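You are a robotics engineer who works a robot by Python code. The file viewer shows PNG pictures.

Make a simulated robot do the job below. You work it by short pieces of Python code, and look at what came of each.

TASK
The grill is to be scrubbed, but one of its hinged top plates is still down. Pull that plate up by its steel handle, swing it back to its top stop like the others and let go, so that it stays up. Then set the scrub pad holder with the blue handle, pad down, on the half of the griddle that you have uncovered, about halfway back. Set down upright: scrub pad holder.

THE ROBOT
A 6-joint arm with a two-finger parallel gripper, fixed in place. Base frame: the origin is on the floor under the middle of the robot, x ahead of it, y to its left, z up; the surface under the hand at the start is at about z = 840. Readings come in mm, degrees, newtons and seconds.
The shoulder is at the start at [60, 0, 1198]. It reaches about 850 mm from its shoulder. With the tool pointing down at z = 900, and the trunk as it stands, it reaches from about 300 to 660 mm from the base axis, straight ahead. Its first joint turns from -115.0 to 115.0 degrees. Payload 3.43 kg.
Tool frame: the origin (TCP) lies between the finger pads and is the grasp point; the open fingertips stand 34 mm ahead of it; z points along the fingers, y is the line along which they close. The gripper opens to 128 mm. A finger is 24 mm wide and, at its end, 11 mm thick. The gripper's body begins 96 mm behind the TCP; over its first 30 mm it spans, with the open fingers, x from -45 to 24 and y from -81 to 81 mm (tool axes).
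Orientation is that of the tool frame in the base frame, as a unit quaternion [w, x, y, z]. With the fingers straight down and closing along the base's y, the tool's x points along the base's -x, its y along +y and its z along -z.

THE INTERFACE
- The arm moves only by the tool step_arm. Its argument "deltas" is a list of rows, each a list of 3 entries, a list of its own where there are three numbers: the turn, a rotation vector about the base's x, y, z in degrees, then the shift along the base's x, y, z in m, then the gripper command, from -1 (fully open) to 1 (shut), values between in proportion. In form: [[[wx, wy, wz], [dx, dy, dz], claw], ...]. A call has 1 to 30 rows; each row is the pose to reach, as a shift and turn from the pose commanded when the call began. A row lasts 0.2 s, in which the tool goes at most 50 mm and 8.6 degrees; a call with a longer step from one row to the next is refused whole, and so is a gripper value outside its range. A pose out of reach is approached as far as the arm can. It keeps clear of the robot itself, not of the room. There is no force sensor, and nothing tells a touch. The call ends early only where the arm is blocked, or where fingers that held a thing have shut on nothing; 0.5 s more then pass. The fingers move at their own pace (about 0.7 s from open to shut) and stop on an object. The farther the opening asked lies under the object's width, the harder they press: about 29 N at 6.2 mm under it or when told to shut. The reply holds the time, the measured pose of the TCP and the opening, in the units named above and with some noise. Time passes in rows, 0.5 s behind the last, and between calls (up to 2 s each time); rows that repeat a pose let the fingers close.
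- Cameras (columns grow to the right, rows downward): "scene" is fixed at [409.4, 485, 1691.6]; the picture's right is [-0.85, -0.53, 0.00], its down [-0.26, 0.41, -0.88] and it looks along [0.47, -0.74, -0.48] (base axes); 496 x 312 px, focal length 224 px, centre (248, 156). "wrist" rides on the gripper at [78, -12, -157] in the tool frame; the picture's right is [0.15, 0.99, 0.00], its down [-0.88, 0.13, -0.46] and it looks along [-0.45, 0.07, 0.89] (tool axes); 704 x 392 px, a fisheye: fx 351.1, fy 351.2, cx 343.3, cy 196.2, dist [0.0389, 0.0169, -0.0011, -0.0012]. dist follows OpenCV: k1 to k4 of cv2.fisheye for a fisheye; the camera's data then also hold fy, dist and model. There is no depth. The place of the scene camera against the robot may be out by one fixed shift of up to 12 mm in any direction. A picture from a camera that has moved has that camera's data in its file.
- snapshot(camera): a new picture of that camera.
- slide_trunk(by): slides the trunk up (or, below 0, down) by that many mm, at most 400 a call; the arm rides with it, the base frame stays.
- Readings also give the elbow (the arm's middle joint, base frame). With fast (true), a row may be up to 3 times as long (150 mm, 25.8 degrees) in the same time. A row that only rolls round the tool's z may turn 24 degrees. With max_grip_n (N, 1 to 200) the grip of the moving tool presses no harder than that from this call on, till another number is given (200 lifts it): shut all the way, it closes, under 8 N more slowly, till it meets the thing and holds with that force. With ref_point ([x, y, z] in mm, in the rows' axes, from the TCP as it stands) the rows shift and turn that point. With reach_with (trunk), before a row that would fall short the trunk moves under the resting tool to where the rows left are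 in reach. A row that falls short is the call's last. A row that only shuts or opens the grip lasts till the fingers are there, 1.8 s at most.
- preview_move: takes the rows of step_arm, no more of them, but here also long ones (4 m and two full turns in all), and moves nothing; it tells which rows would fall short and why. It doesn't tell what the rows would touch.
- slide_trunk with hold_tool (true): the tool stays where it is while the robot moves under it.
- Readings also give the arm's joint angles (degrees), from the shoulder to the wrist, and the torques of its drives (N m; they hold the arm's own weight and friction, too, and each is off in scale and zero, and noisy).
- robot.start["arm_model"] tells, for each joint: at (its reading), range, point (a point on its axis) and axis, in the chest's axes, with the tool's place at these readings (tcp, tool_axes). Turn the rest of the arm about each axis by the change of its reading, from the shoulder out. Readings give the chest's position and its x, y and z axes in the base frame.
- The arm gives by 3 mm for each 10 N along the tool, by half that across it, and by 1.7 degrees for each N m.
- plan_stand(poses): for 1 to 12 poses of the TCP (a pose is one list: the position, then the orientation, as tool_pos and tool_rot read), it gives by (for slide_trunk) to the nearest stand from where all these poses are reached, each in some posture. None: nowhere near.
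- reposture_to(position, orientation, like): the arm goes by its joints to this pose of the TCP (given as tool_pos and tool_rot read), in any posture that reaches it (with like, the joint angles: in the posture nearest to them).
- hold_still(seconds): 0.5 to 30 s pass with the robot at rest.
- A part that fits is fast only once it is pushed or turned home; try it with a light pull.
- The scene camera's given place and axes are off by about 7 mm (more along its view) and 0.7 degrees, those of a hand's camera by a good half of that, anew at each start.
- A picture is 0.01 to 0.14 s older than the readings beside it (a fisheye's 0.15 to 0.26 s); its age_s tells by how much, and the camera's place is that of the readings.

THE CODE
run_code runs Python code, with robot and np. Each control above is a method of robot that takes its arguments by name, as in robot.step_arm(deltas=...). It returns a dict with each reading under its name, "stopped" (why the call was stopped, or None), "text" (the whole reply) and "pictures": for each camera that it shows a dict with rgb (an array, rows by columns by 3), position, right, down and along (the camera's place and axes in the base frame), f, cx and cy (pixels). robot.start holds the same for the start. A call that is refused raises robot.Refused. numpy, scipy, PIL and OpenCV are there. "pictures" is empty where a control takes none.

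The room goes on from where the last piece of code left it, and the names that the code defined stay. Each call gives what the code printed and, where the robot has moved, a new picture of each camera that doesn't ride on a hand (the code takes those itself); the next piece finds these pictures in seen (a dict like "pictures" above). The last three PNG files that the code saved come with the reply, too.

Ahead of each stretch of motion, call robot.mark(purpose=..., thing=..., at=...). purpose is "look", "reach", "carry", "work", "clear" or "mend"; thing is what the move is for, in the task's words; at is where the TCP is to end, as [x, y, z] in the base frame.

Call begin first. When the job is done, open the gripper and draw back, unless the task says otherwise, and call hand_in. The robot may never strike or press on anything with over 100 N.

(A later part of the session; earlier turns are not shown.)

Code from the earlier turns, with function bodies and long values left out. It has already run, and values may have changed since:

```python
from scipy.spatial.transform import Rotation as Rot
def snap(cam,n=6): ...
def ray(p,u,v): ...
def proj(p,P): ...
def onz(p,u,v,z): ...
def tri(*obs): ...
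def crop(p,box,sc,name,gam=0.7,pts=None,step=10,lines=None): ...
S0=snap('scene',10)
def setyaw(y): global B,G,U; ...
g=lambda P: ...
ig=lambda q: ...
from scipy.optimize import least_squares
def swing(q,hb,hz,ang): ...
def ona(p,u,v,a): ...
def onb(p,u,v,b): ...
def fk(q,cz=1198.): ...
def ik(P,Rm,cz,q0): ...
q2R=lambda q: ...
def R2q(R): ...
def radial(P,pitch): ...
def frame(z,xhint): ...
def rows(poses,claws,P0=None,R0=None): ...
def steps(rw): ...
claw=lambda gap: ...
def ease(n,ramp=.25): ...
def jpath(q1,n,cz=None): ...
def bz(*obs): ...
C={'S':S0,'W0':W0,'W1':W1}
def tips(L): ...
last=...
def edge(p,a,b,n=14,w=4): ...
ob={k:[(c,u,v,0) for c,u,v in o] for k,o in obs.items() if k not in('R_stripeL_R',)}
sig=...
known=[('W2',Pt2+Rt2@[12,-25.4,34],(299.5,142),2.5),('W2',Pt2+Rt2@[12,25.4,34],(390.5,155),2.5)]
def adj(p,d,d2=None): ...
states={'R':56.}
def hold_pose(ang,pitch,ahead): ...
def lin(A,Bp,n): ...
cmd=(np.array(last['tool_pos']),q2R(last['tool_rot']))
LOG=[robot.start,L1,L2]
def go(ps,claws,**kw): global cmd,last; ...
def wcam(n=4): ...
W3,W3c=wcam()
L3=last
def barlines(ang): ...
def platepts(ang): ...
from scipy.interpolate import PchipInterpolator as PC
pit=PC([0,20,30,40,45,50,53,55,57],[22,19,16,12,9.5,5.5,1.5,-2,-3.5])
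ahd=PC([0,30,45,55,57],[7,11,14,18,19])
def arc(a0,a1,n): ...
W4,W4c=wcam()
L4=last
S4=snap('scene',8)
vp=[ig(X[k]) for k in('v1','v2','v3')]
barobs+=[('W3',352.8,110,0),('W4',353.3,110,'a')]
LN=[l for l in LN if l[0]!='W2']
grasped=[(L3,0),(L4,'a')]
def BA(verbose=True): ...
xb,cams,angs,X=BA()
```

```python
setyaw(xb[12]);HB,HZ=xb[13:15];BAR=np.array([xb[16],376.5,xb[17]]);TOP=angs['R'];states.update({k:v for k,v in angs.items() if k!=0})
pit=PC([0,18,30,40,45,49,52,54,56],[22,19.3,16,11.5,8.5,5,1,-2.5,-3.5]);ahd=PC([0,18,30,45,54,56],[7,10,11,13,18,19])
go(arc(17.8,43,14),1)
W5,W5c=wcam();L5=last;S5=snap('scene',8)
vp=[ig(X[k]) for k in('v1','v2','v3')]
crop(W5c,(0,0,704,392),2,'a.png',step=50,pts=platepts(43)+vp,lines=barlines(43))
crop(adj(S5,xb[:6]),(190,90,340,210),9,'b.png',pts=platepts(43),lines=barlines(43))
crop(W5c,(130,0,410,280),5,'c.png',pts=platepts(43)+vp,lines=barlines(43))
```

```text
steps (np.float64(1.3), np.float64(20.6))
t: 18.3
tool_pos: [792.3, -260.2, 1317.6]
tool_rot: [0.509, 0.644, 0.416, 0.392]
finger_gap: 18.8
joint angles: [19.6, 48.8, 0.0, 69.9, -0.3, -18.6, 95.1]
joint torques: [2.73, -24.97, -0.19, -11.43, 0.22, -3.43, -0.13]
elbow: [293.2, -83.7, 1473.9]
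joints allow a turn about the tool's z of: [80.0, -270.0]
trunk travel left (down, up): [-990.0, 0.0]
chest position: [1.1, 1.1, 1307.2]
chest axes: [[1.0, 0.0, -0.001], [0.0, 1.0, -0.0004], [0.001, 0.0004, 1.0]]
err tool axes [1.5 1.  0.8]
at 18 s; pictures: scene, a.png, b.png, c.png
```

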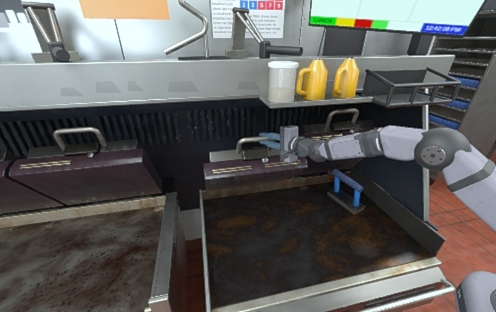

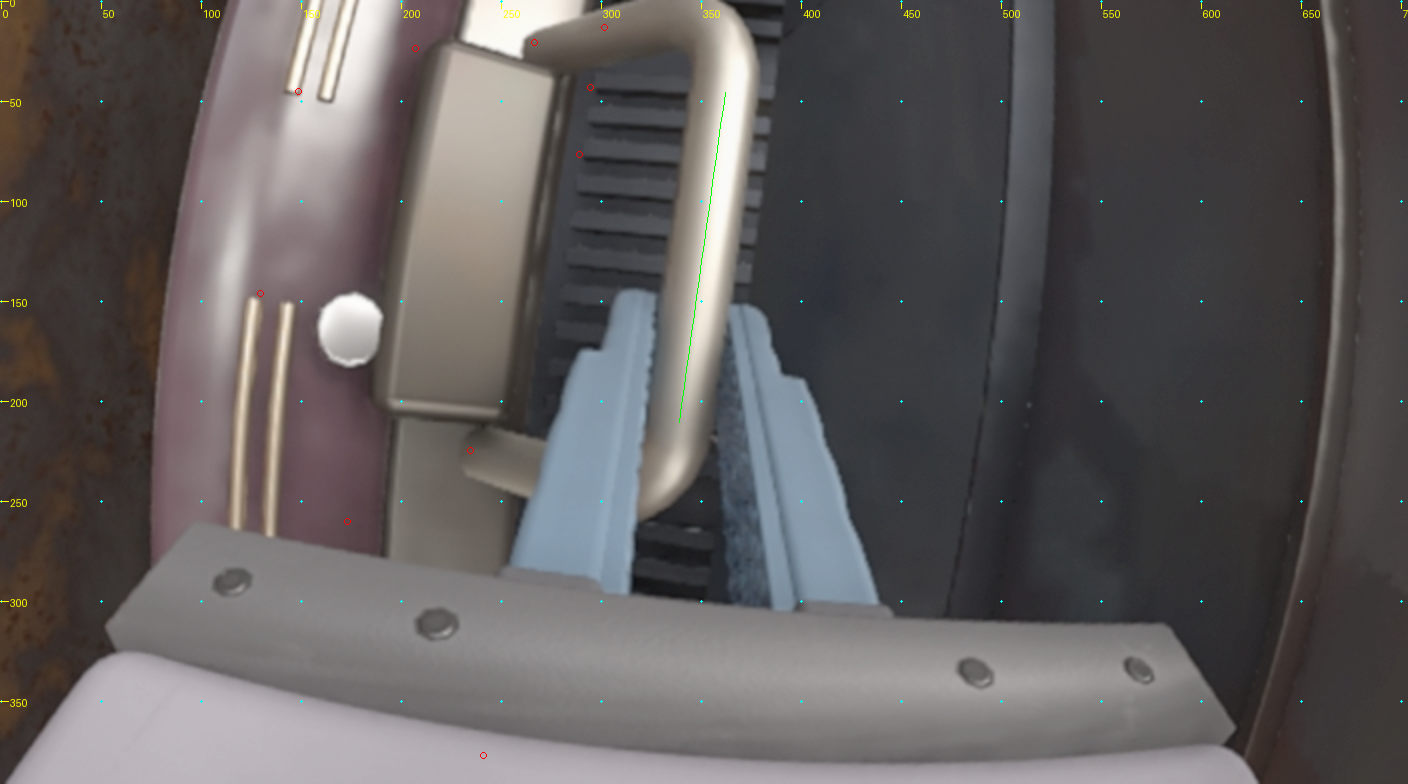

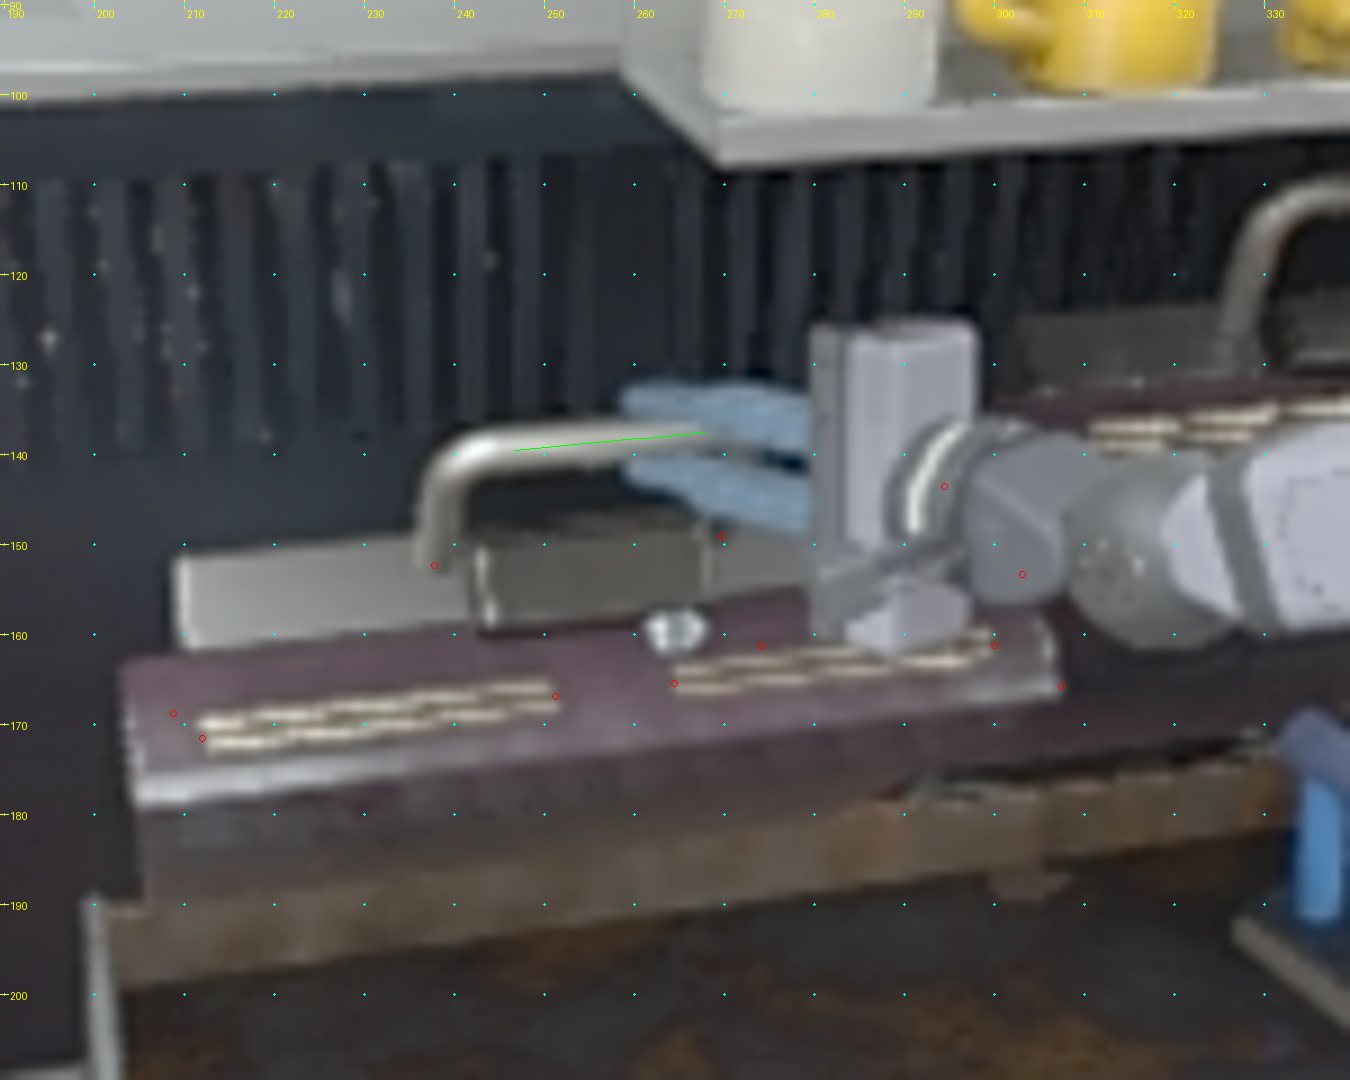

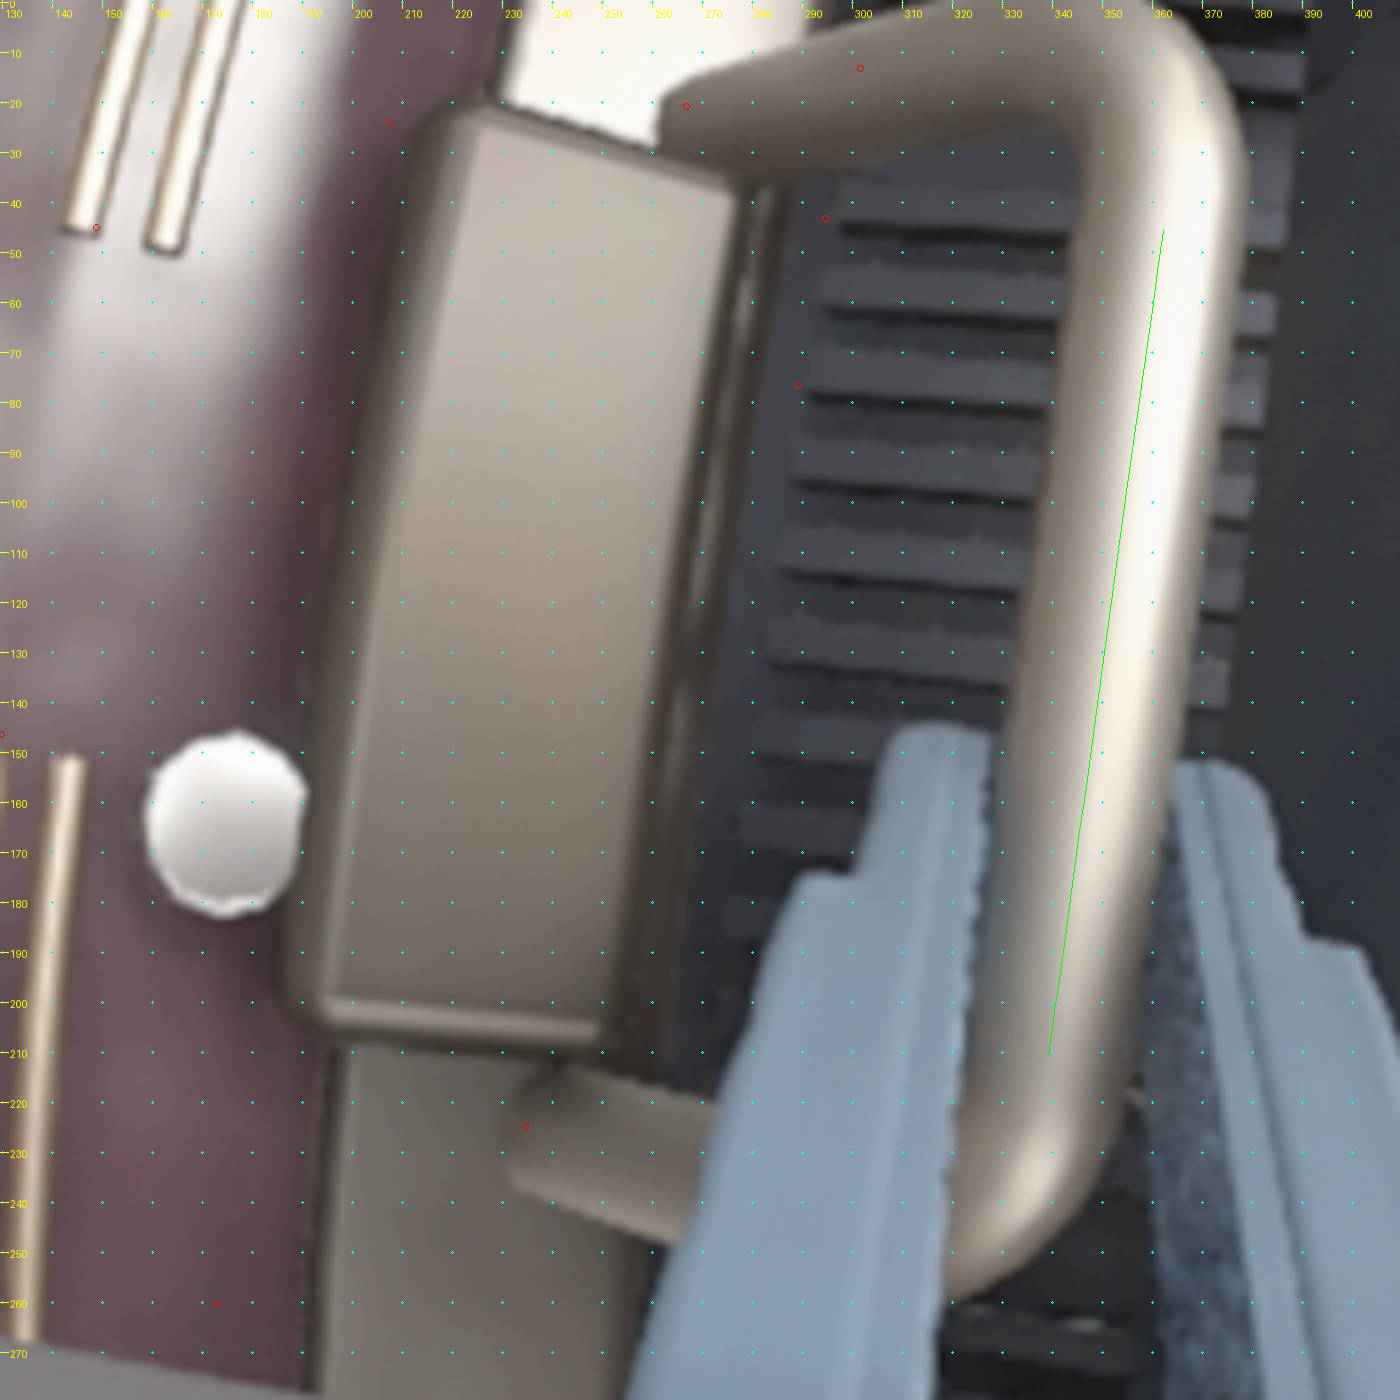

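```python
C['W5']=W5;states['b']=43
ob['stripeL_R']+=[('W5',154,48.5,'b'),('S',251.3,166.7,'b')]
ob['stripeR_L']+=[('W5',135,149.5,'b'),('S',264,165,'b')]
ob['stripeL_L']+=[('S',211.7,171.2,'b')];ob['stripeR_R']+=[('S',299.7,161,'b')]
ob['v2']+=[('W5',297.3,45,0)];ob['v3']+=[('W5',291,78.3,0)]
barobs+=[('W5',353.3,110,'b'),('S',252,139,'b')];grasped+=[(L5,'b')]
xb,cams,angs,X=BA()
print(swing([xb[16],376,xb[17]],xb[13],xb[14],angs['R']))
print('inner lip',bz((cams['W1'],661,75),(cams['W5'],503.5,100),(cams['W2'],667,36)),bz((cams['W1'],675,75),(cams['W5'],526,100),(cams['W2'],678,36)))
print('front lip',bz((cams['W1'],694,198),(cams['W5'],665,100)))
def grav_feats(L):
    P,R,pts,axs=fk(np.array(L['joint angles']),L['chest position'][2]);rd=np.cross(axs[1],[0,0,1])
    return np.array([(P-pts[5])@rd,(pts[5]-pts[3])@rd,(pts[3]-pts[1])@rd])/1000,P,R,pts,axs
A=[];b=[]
for L in LOG[:3]:
    f=grav_feats(L)[0];t=L['joint torques'];A+=[f*[1,0,0],f*[1,1,0],f];b+=[t[5],t[3],t[1]]
kg=np.linalg.lstsq(np.array(A),np.array(b),rcond=None)[0];print(kg,np.array(A)@kg-b)
def force(L):
    f,P,R,pts,axs=grav_feats(L);t=np.array(L['joint torques'],float);t[5]-=f[0]*kg[0];t[3]-=f[:2]@kg[:2];t[1]-=f@kg
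    idx=[0,1,3,4,5];w=np.array([1,1,1.5,3,3])
    J=np.array([np.cross(axs[i],P+10*R[:,2]-pts[i])/1000 for i in idx])
    return g(np.linalg.lstsq(J*w[:,None],-t[idx]*w,rcond=None)[0])
for L in LOG: print(force(L))
```

```text
stripeL_R [593.9 442.8 879.9] S/0[ 0.2 -0.2] W0/0[0.6 0.8] W1/0[-0.6 -0. ] W2/0[ 0.3 -0.2] S/R[-0.1  0. ] W0/R[-0.3 -0.3] W3/0[ 0.1 -0.1] W4/a[-0.2 -0.1] S/a[-0.2  0.1] W5/b[-0.3  0.2] S/b[-0.3 -0.1]
legR [614.5 342.2 954.5] S/0[0.1 0.9] W0/0[ 0.4 -0.5] W1/0[1.5 1. ] W2/0[ 0.2 -0.1] S/R[-0.2  0.2]
legL [614.8 486.7 954.8] S/0[-0.1  0.9] W0/0[ 0.  -0.3] S/R[ 0.1 -0.1]
stripeR_L [593.7 384.8 879.7] S/0[0.1 0.1] W1/0[-0.8  0.3] W2/0[0.6 0.6] S/R[-0.   0.1] W3/0[ 0.1 -0.2] W4/a[ 0.1 -0.2] S/a[ 0.2 -0. ] W5/b[ 0.  -0.3] S/b[0.3 0.1]
lidBL [963.  611.5 969.9] S/0[-0.1 -0.4] W1/0[-0.3 -1.8] W2/0[-0.   0.2] W3/0[-0.   0.7] S/a[-0.2 -0.3]
bar in tool 0 [0.  0.9 8.4] a= 378.2
bar in tool a [-0.  -0.6 13.9] a= 381.3
bar in tool b [ 0.  -0.6 18. ] a= 382.5
cost 27.289646599352437 
S [-1.21  2.17 -1.09  0.1  -0.12 -0.15] W [ 0.16 -0.18  2.75 -0.2   0.05 -0.12] 
yaw,hb,hz,off,barb,barz [ -44.9  1061.9   869.3  -466.54  537.16  983.09] [0.19 7.51 4.34 2.1  2.32 1.56] {'R': np.float64(56.39722615986827), 'a': np.float64(18.243462373806082), 'b': np.float64(43.6560306159655), 0: 0} 
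 [[ 0.26 -0.46 -0.23  0.08  0.09  0.21]
 [-0.27  1.07  0.24 -0.11 -0.04 -0.49]
 [-0.12  0.47  0.42 -0.14  0.02 -0.04]
 [ 0.04 -0.35  0.12  0.    0.02  0.03]
 [ 0.46 -0.76 -0.13  0.06  0.07  0.09]
 [ 0.16 -0.25 -0.32  0.09 -0.09 -0.03]]
[ 866.3  376.  1369.3]
inner lip [ 969.3 1455.6] [ 974.4 1485.6]
front lip [ 748.9 1495.1]
[ -5.5 -20.2 -48.5] [-0.   0.  -0.3 -0.1 -0.2  0.4 -0.2  0.   0.1]
[-0.   0.2  0.3]
[ 1.2  1.6 -0.7]
[-0.4 -0.7  0.9]
[-2.7  0.1 -1.9]
[ 3.8 -1.4 -9. ]
[-3.   2.3 -7.6]
at 18 s; pictures: none, as the robot has not moved
```

```python
setyaw(xb[12]);HB,HZ=xb[13:15];BAR=np.array([xb[16],381,xb[17]]);TOP=angs['R'];states.update({k:v for k,v in angs.items() if k!=0})
pit=PC([43.6,46,49,52,54,55,57],[9.8,8,5,0.8,-2.7,-3.6,-3.9]);ahd=PC([43.6,54,57],[18.3,21,21.5])
print(hold_pose(43.6,9.8,18.3)[0]-cmd[0])
for a in (53,53.5,54,54.3,54.6,55,56.4):
    ps=arc(43.6,a,10);print(a,np.linalg.norm(ps[-1][0]-[60,0,1308]).round(1),ik(*ps[-1],1308,[20,60,0,50,0,-15,90]),robot.preview_move(deltas=rows(ps,1,*cmd))['text'])
```

```text
[-0.3  0.5  0.1]
53 844.2 (array([ 21.8,  68.2,   0. ,  34.7,  -0. , -14. ,  89.6]), 0.0) every row is in reach
53.5 848.2 (array([ 21.9,  70.6,   0. ,  30.5,  -0. , -13.1,  89.2]), 0.0) every row is in reach
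54 852.1 (array([ 22. ,  73.8,   0. ,  24.5,  -0. , -11. ,  88.9]), 0.0) every row is in reach
54.3 854.5 (array([22.1, 77.1,  0. , 18.1, -0. , -8.3, 88.7]), 0.0) every row is in reach
54.6 856.9 (array([22.2, 79.6,  0. , 13.3, -0. , -6.3, 88.6]), 1.9) every row is in reach
55 860.1 (array([22.2, 79.6,  0. , 13.3, -0. , -6.5, 88.5]), 5.1) would fall short: row 10 (row 10: the arm is stretched; short by 7.0 mm and 0.0 degrees; no clear posture reaches the last pose from here; with reach_with the robot looks for a place from which the rows are in reach)
56.4 871.4 (array([22.5, 79.3,  0. , 13.3,  0. , -6.5, 88.4]), 16.4) would fall short: row 8, 9, 10 (row 8: the arm is stretched; short by 3.0 mm and 0.0 degrees; no clear posture reaches the last pose from here; with reach_with the robot looks for a place from which the rows are in reach)
at 18 s; pictures: scene
```

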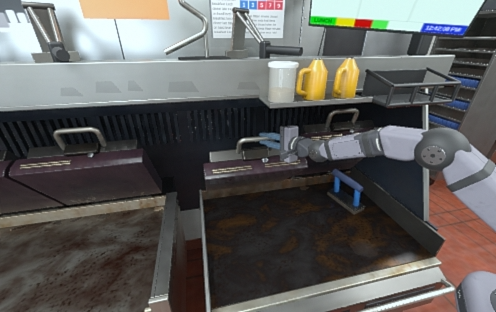

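```python
go(arc(43.6,54.15,10),1)
print(force(last))
W6,W6c=wcam();L6=last;S6=snap('scene',8)
vp=[ig(X[k]) for k in('v1','v2','v3')]
crop(W6c,(0,0,704,392),2,'a.png',step=50,pts=platepts(54.15)+vp,lines=barlines(54.15))
crop(adj(S6,xb[:6]),(190,90,340,210),9,'b.png',pts=platepts(TOP),lines=barlines(TOP))
crop(W6c,(90,0,390,280),5,'c.png',pts=platepts(54.15)+vp,lines=barlines(54.15))
```

```text
steps (np.float64(2.4), np.float64(11.5))
t: 20.6
tool_pos: [852.1, -317.7, 1360.7]
tool_rot: [0.602, 0.57, 0.393, 0.399]
finger_gap: 18.9
joint angles: [22.0, 75.1, 0.0, 21.2, -0.8, -8.8, 89.8]
joint torques: [2.62, -26.8, -0.02, -10.67, 0.04, -3.13, -0.08]
elbow: [330.6, -109.3, 1351.0]
joints allow a turn about the tool's z of: [100.0, -280.0]
trunk travel left (down, up): [-990.0, 0.0]
chest position: [2.2, 0.8, 1307.7]
chest axes: [[1.0, 0.0, -0.0015], [0.0, 1.0, -0.0002], [0.0015, 0.0002, 1.0]]
err tool axes [3.1 0.5 1.8]
[ 2.7  4.4 -5.8]
at 21 s; pictures: scene, a.png, b.png, c.png
```

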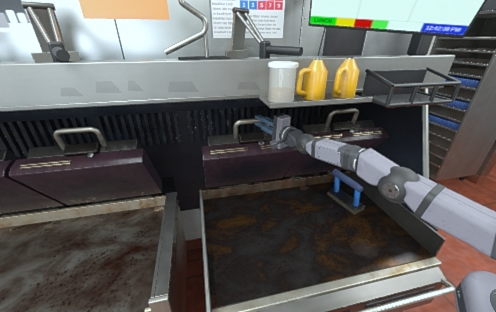

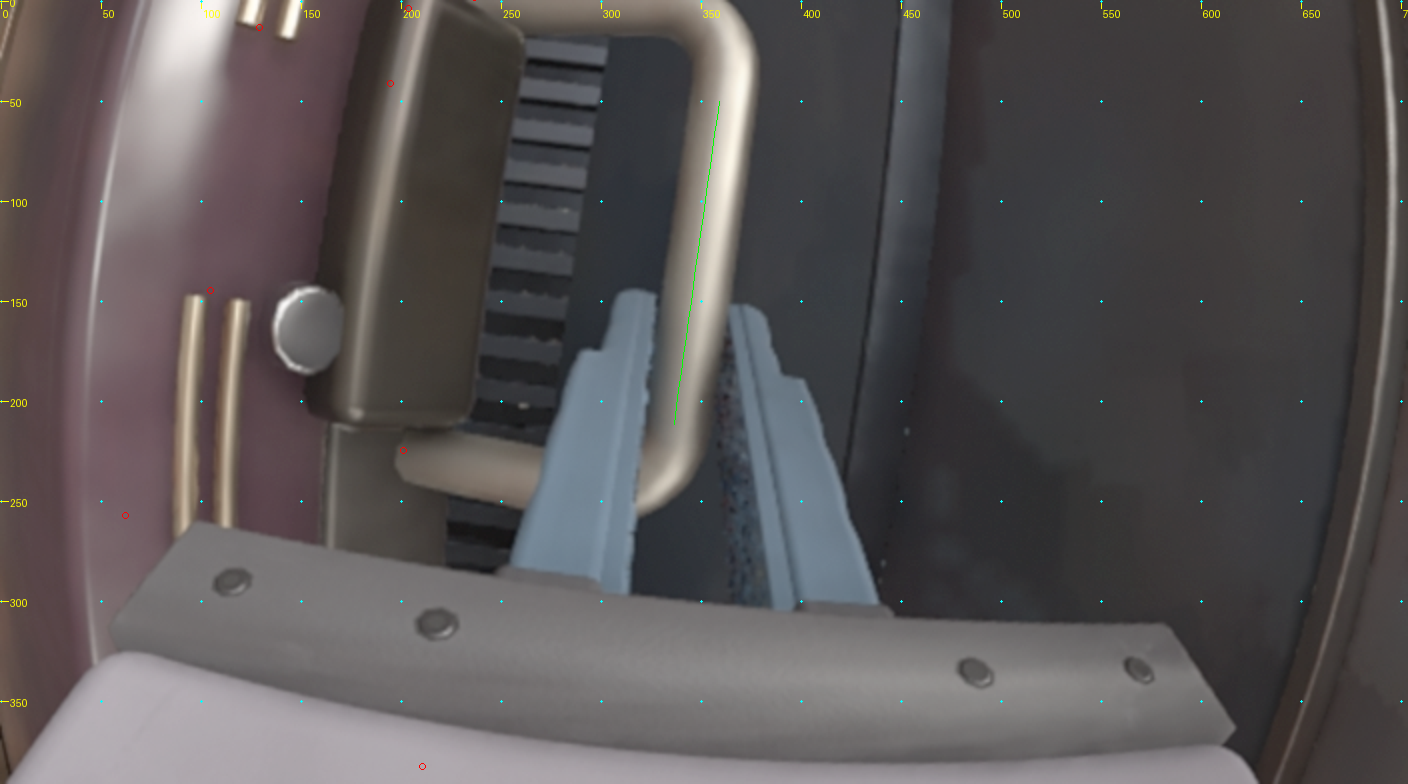

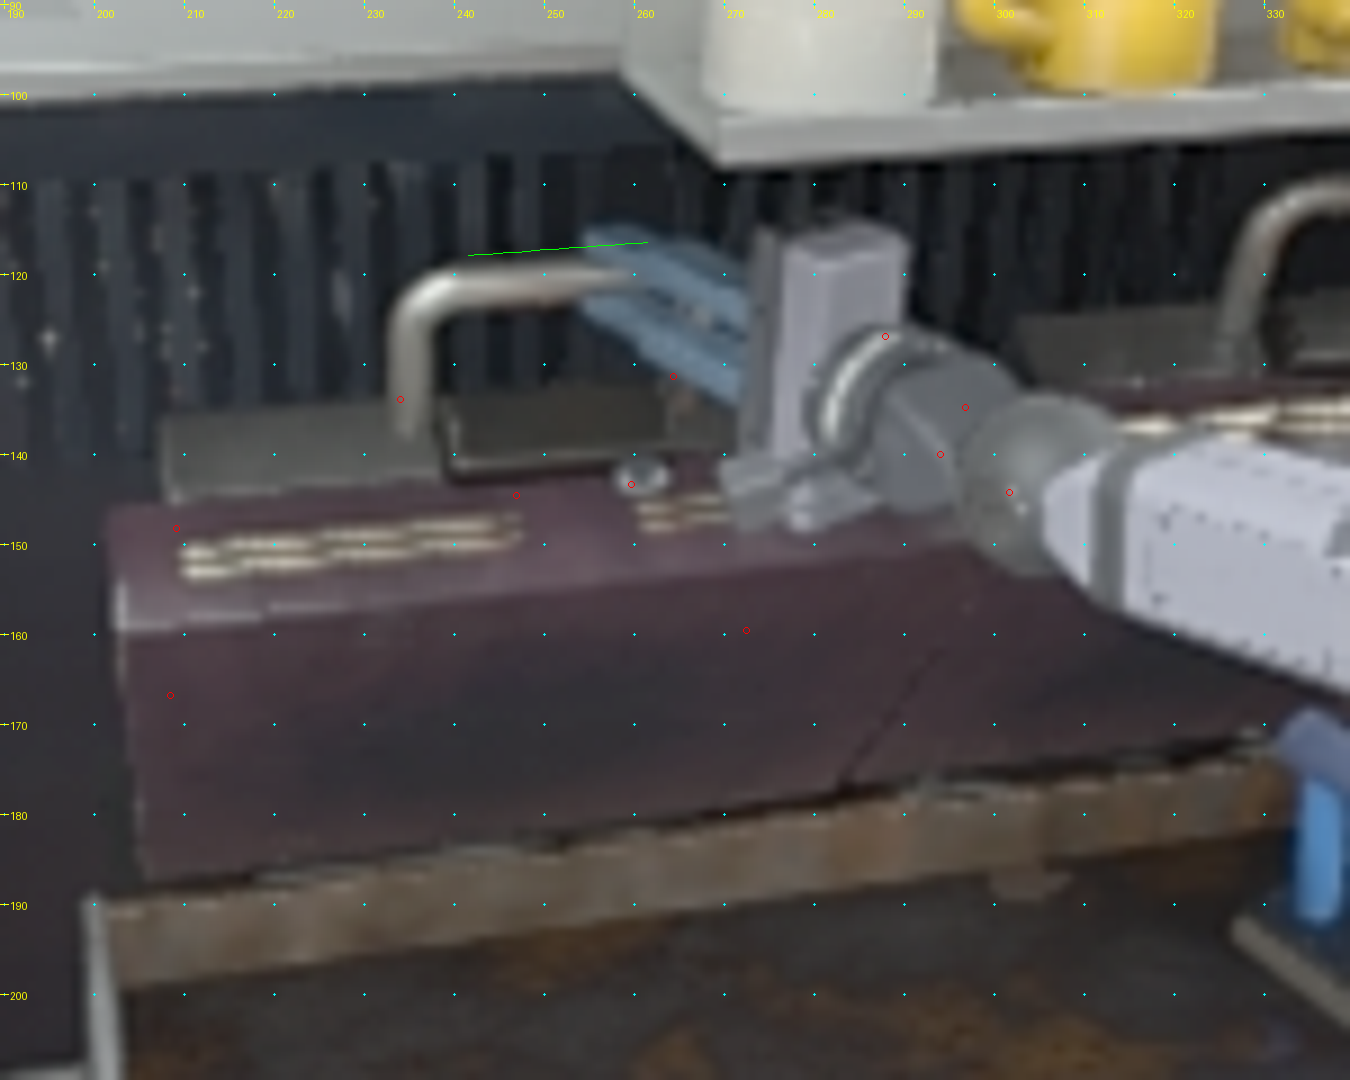

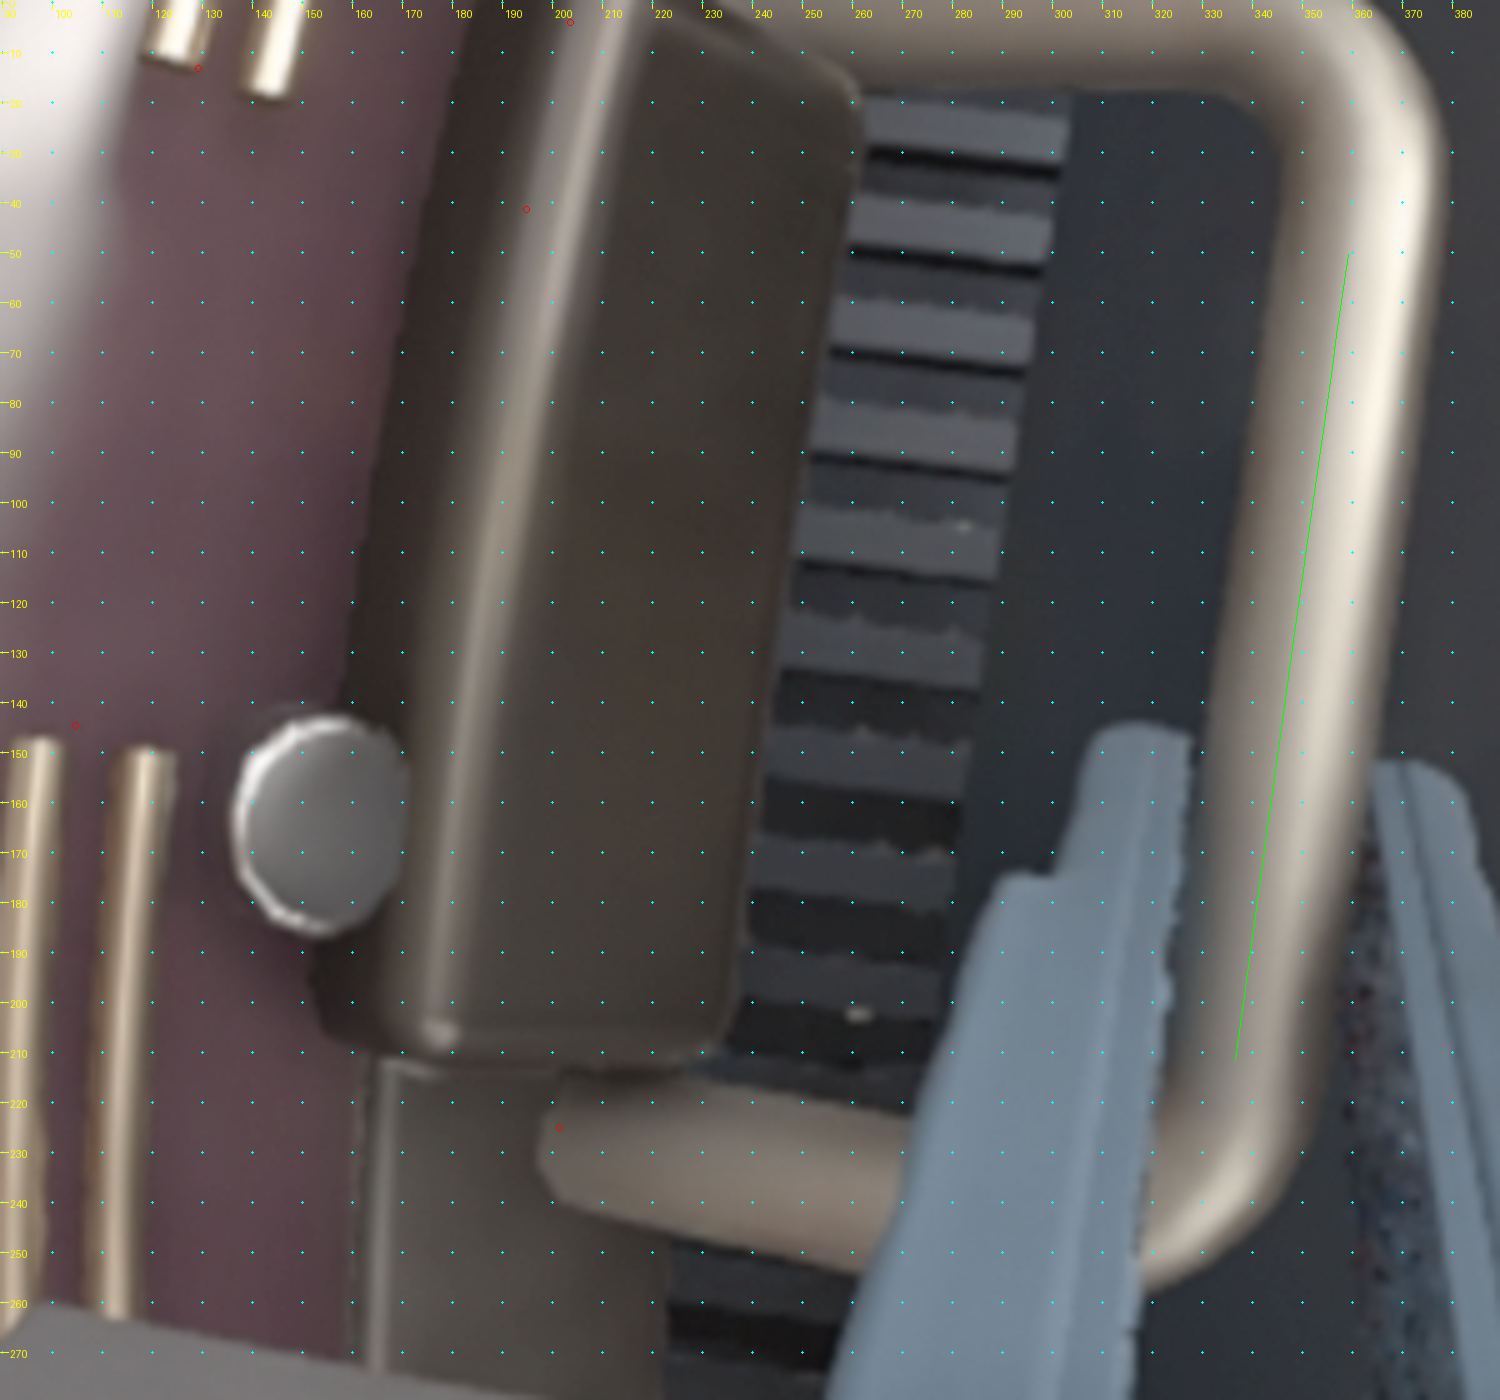

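```python
robot.mark(purpose='clear',thing='steel handle of the top plate',at=cmd[0].round().tolist())
go([cmd],claw(27))
print(force(last))
W7,W7c=wcam();L7=last;S7=snap('scene',8)
crop(adj(S7,xb[:6]),(190,90,340,210),9,'b.png',pts=platepts(TOP),lines=barlines(TOP))
crop(W7c,(90,0,390,280),5,'c.png',pts=platepts(54.15)+vp,lines=barlines(54.15))
```

```text
steps (np.float64(0.0), np.float64(0.0))
t: 21.7
tool_pos: [848.8, -320.4, 1361.7]
tool_rot: [0.606, 0.566, 0.393, 0.399]
finger_gap: 26.8
joint angles: [22.3, 76.4, 0.0, 19.3, -2.2, -8.6, 90.9]
joint torques: [-0.05, -21.27, -0.14, -7.09, 0.02, -1.21, 0.06]
elbow: [335.2, -110.7, 1346.9]
joints allow a turn about the tool's z of: [100.0, -280.0]
trunk travel left (down, up): [-990.0, 0.0]
chest position: [-0.3, -0.2, 1307.9]
chest axes: [[1.0, 0.0, 0.0], [0.0, 1.0, 0.0], [0.0, 0.0, 1.0]]
err tool axes [-0.7  1.5 -0.2]
[1.5 0.6 0.8]
at 22 s; pictures: scene, b.png, c.png
```

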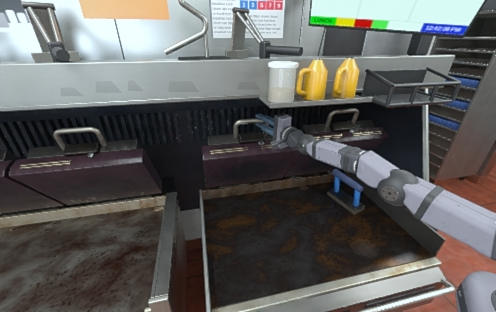

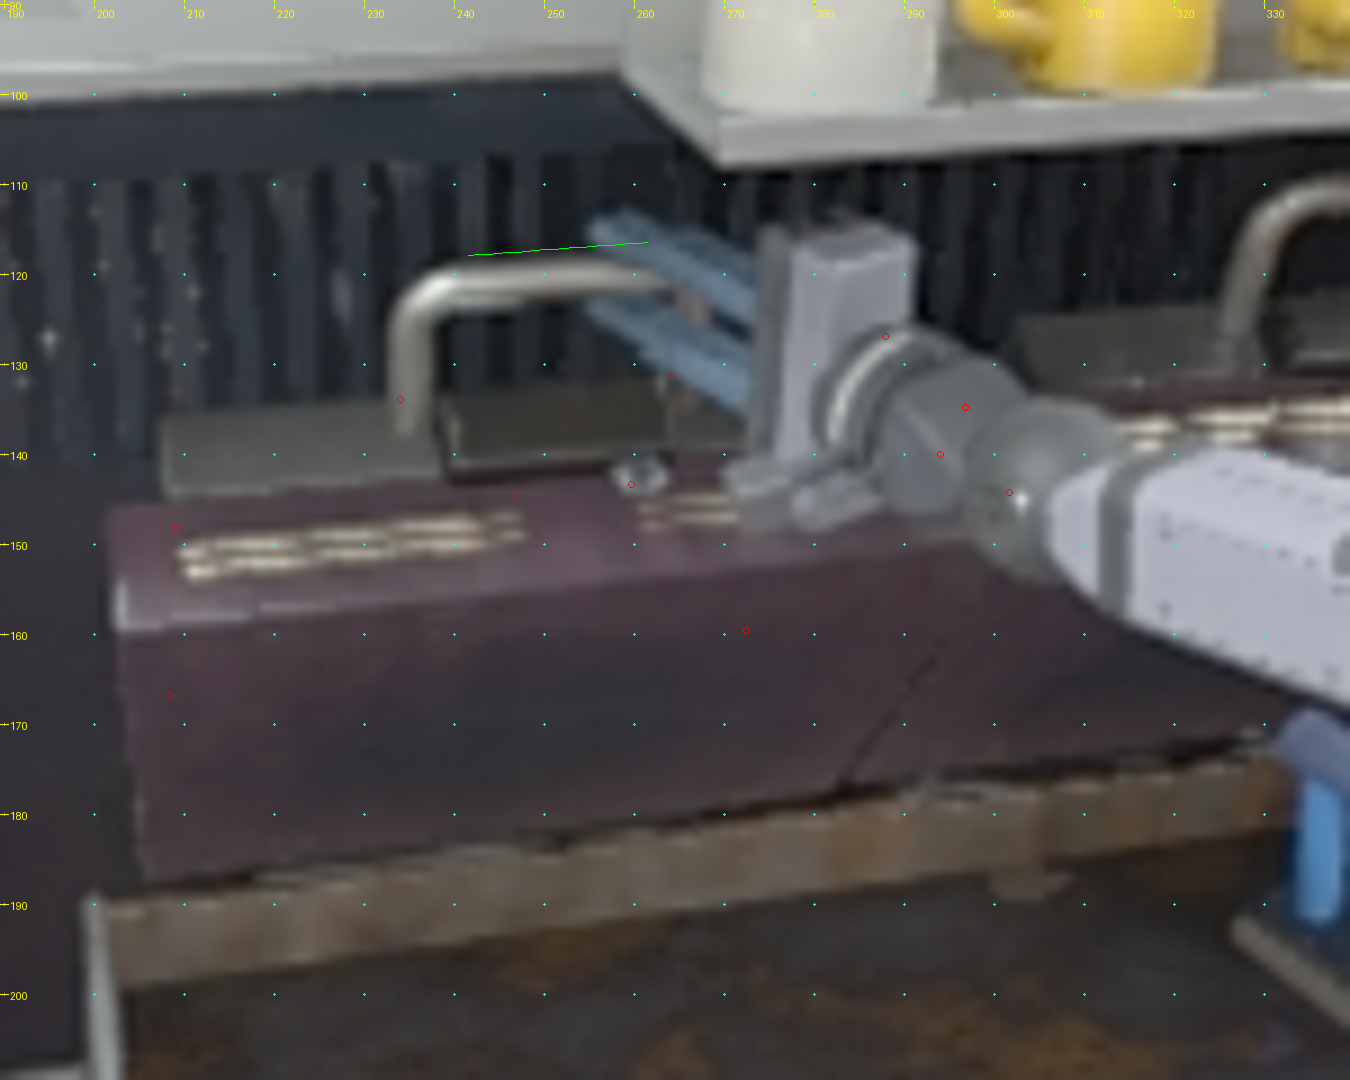

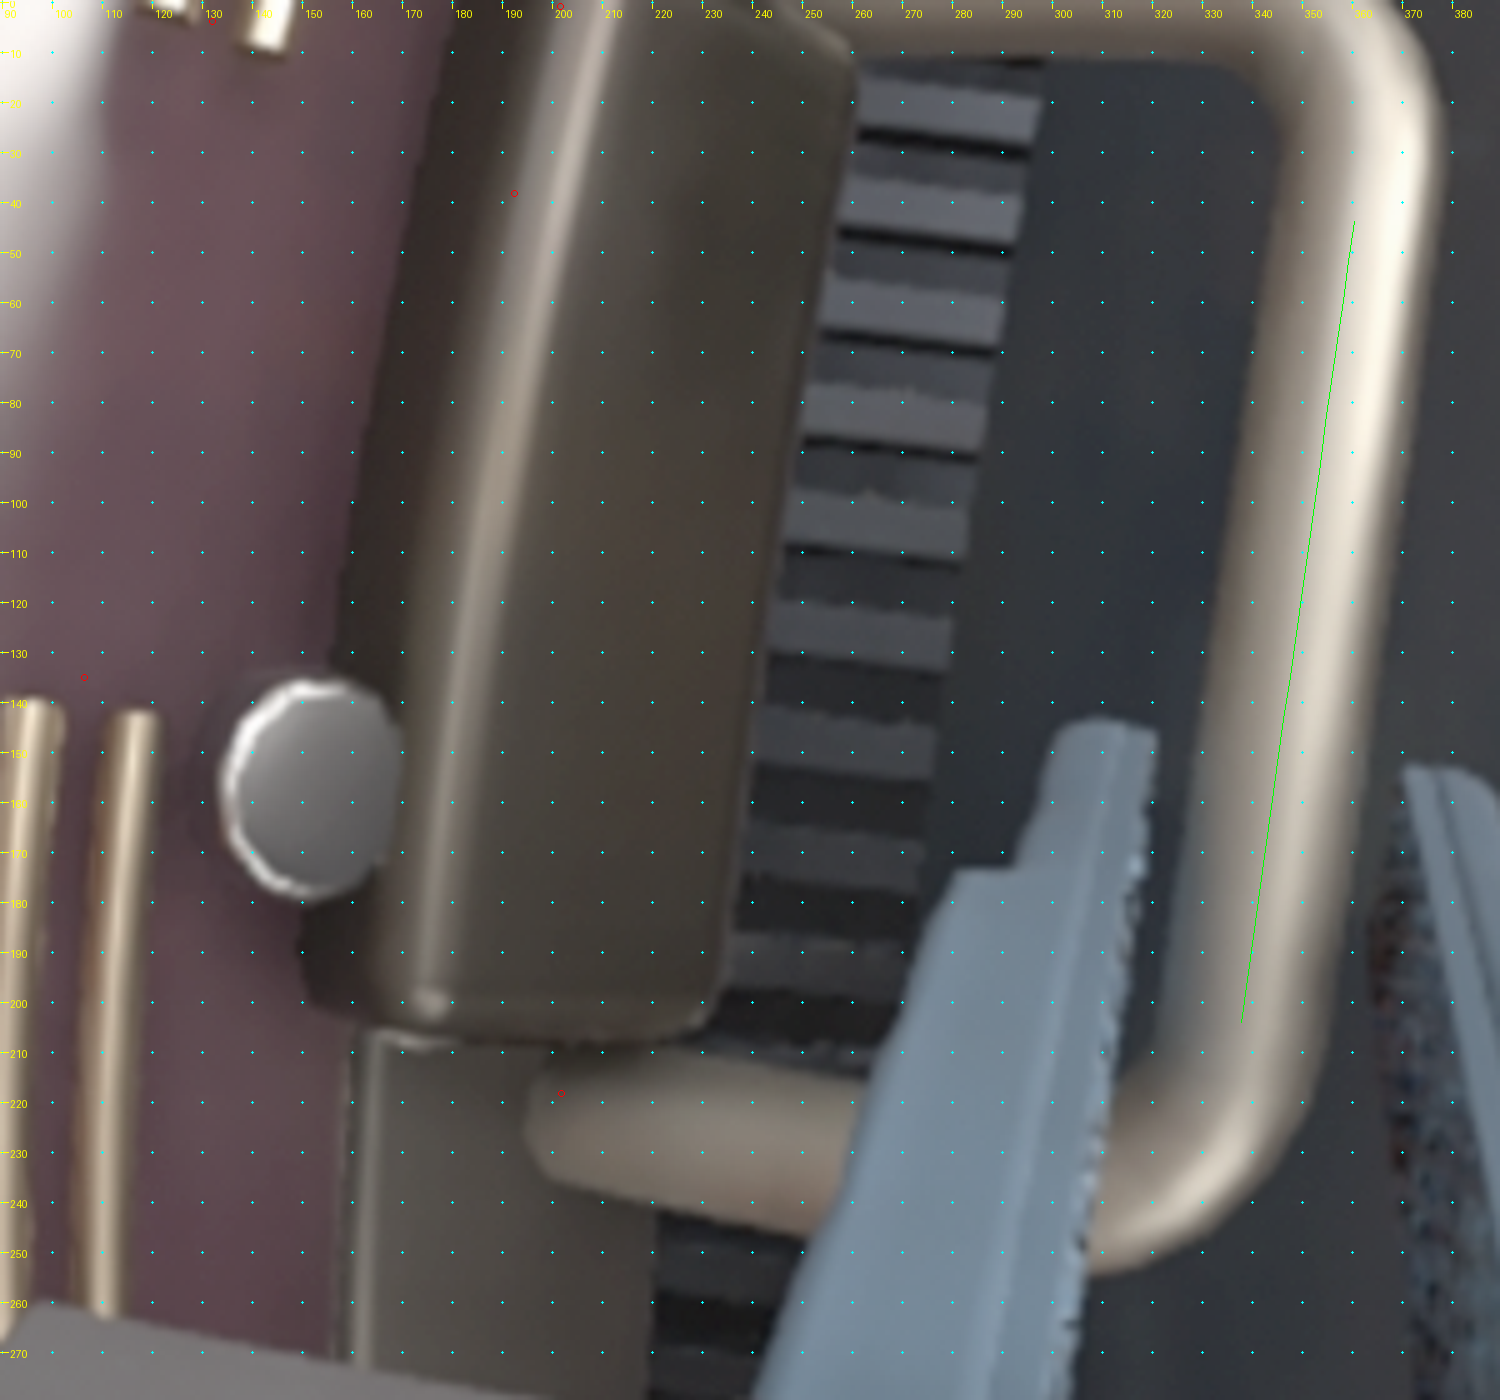

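```python
BAR[1]=372
Pa=hold_pose(54.4,-2.5,55);Pe=hold_pose(57.0,-3.5,48.5)
robot.mark(purpose='work',thing='top plate by its steel handle, to its top stop',at=Pe[0].round().tolist())
ps=lin(cmd,Pa,4)+[Pa]+[hold_pose(54.4+2.6*s,-2.5-s,48.5) for s in (0,.25,.5,.7,.87,1)]
cl=[claw(27)]*4+[1]*7
print(robot.preview_move(deltas=rows(ps,cl,*cmd))['text'])
go(ps,cl)
print(force(last))
W8,W8c=wcam();L8=last;S8=snap('scene',8)
crop(adj(S8,xb[:6]),(190,90,340,210),9,'b.png',pts=platepts(TOP),lines=barlines(TOP))
crop(W8c,(90,0,390,280),5,'c.png',pts=platepts(TOP)+vp,lines=barlines(TOP))
```

```text
every row is in reach
steps (np.float64(0.3), np.float64(11.1))
t: 24.8
tool_pos: [831.2, -330.5, 1369.0]
tool_rot: [0.612, 0.569, 0.384, 0.393]
finger_gap: 0.0
joint angles: [23.1, 68.1, 0.0, 34.7, 0.7, -15.9, 88.0]
joint torques: [2.04, -22.28, 0.15, -8.53, 0.05, -1.61, 0.05]
elbow: [321.5, -113.8, 1385.9]
joints allow a turn about the tool's z of: [80.0, -260.0]
trunk travel left (down, up): [-990.0, 0.0]
chest position: [-2.0, 2.2, 1307.0]
chest axes: [[1.0, 0.0, 0.0023], [0.0, 1.0, -0.0013], [-0.0023, 0.0013, 1.0]]
err tool axes [ 0.2  0.9 -4.7]
[-9.6 -1.3 -1.5]
at 25 s; pictures: scene, b.png, c.png
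```

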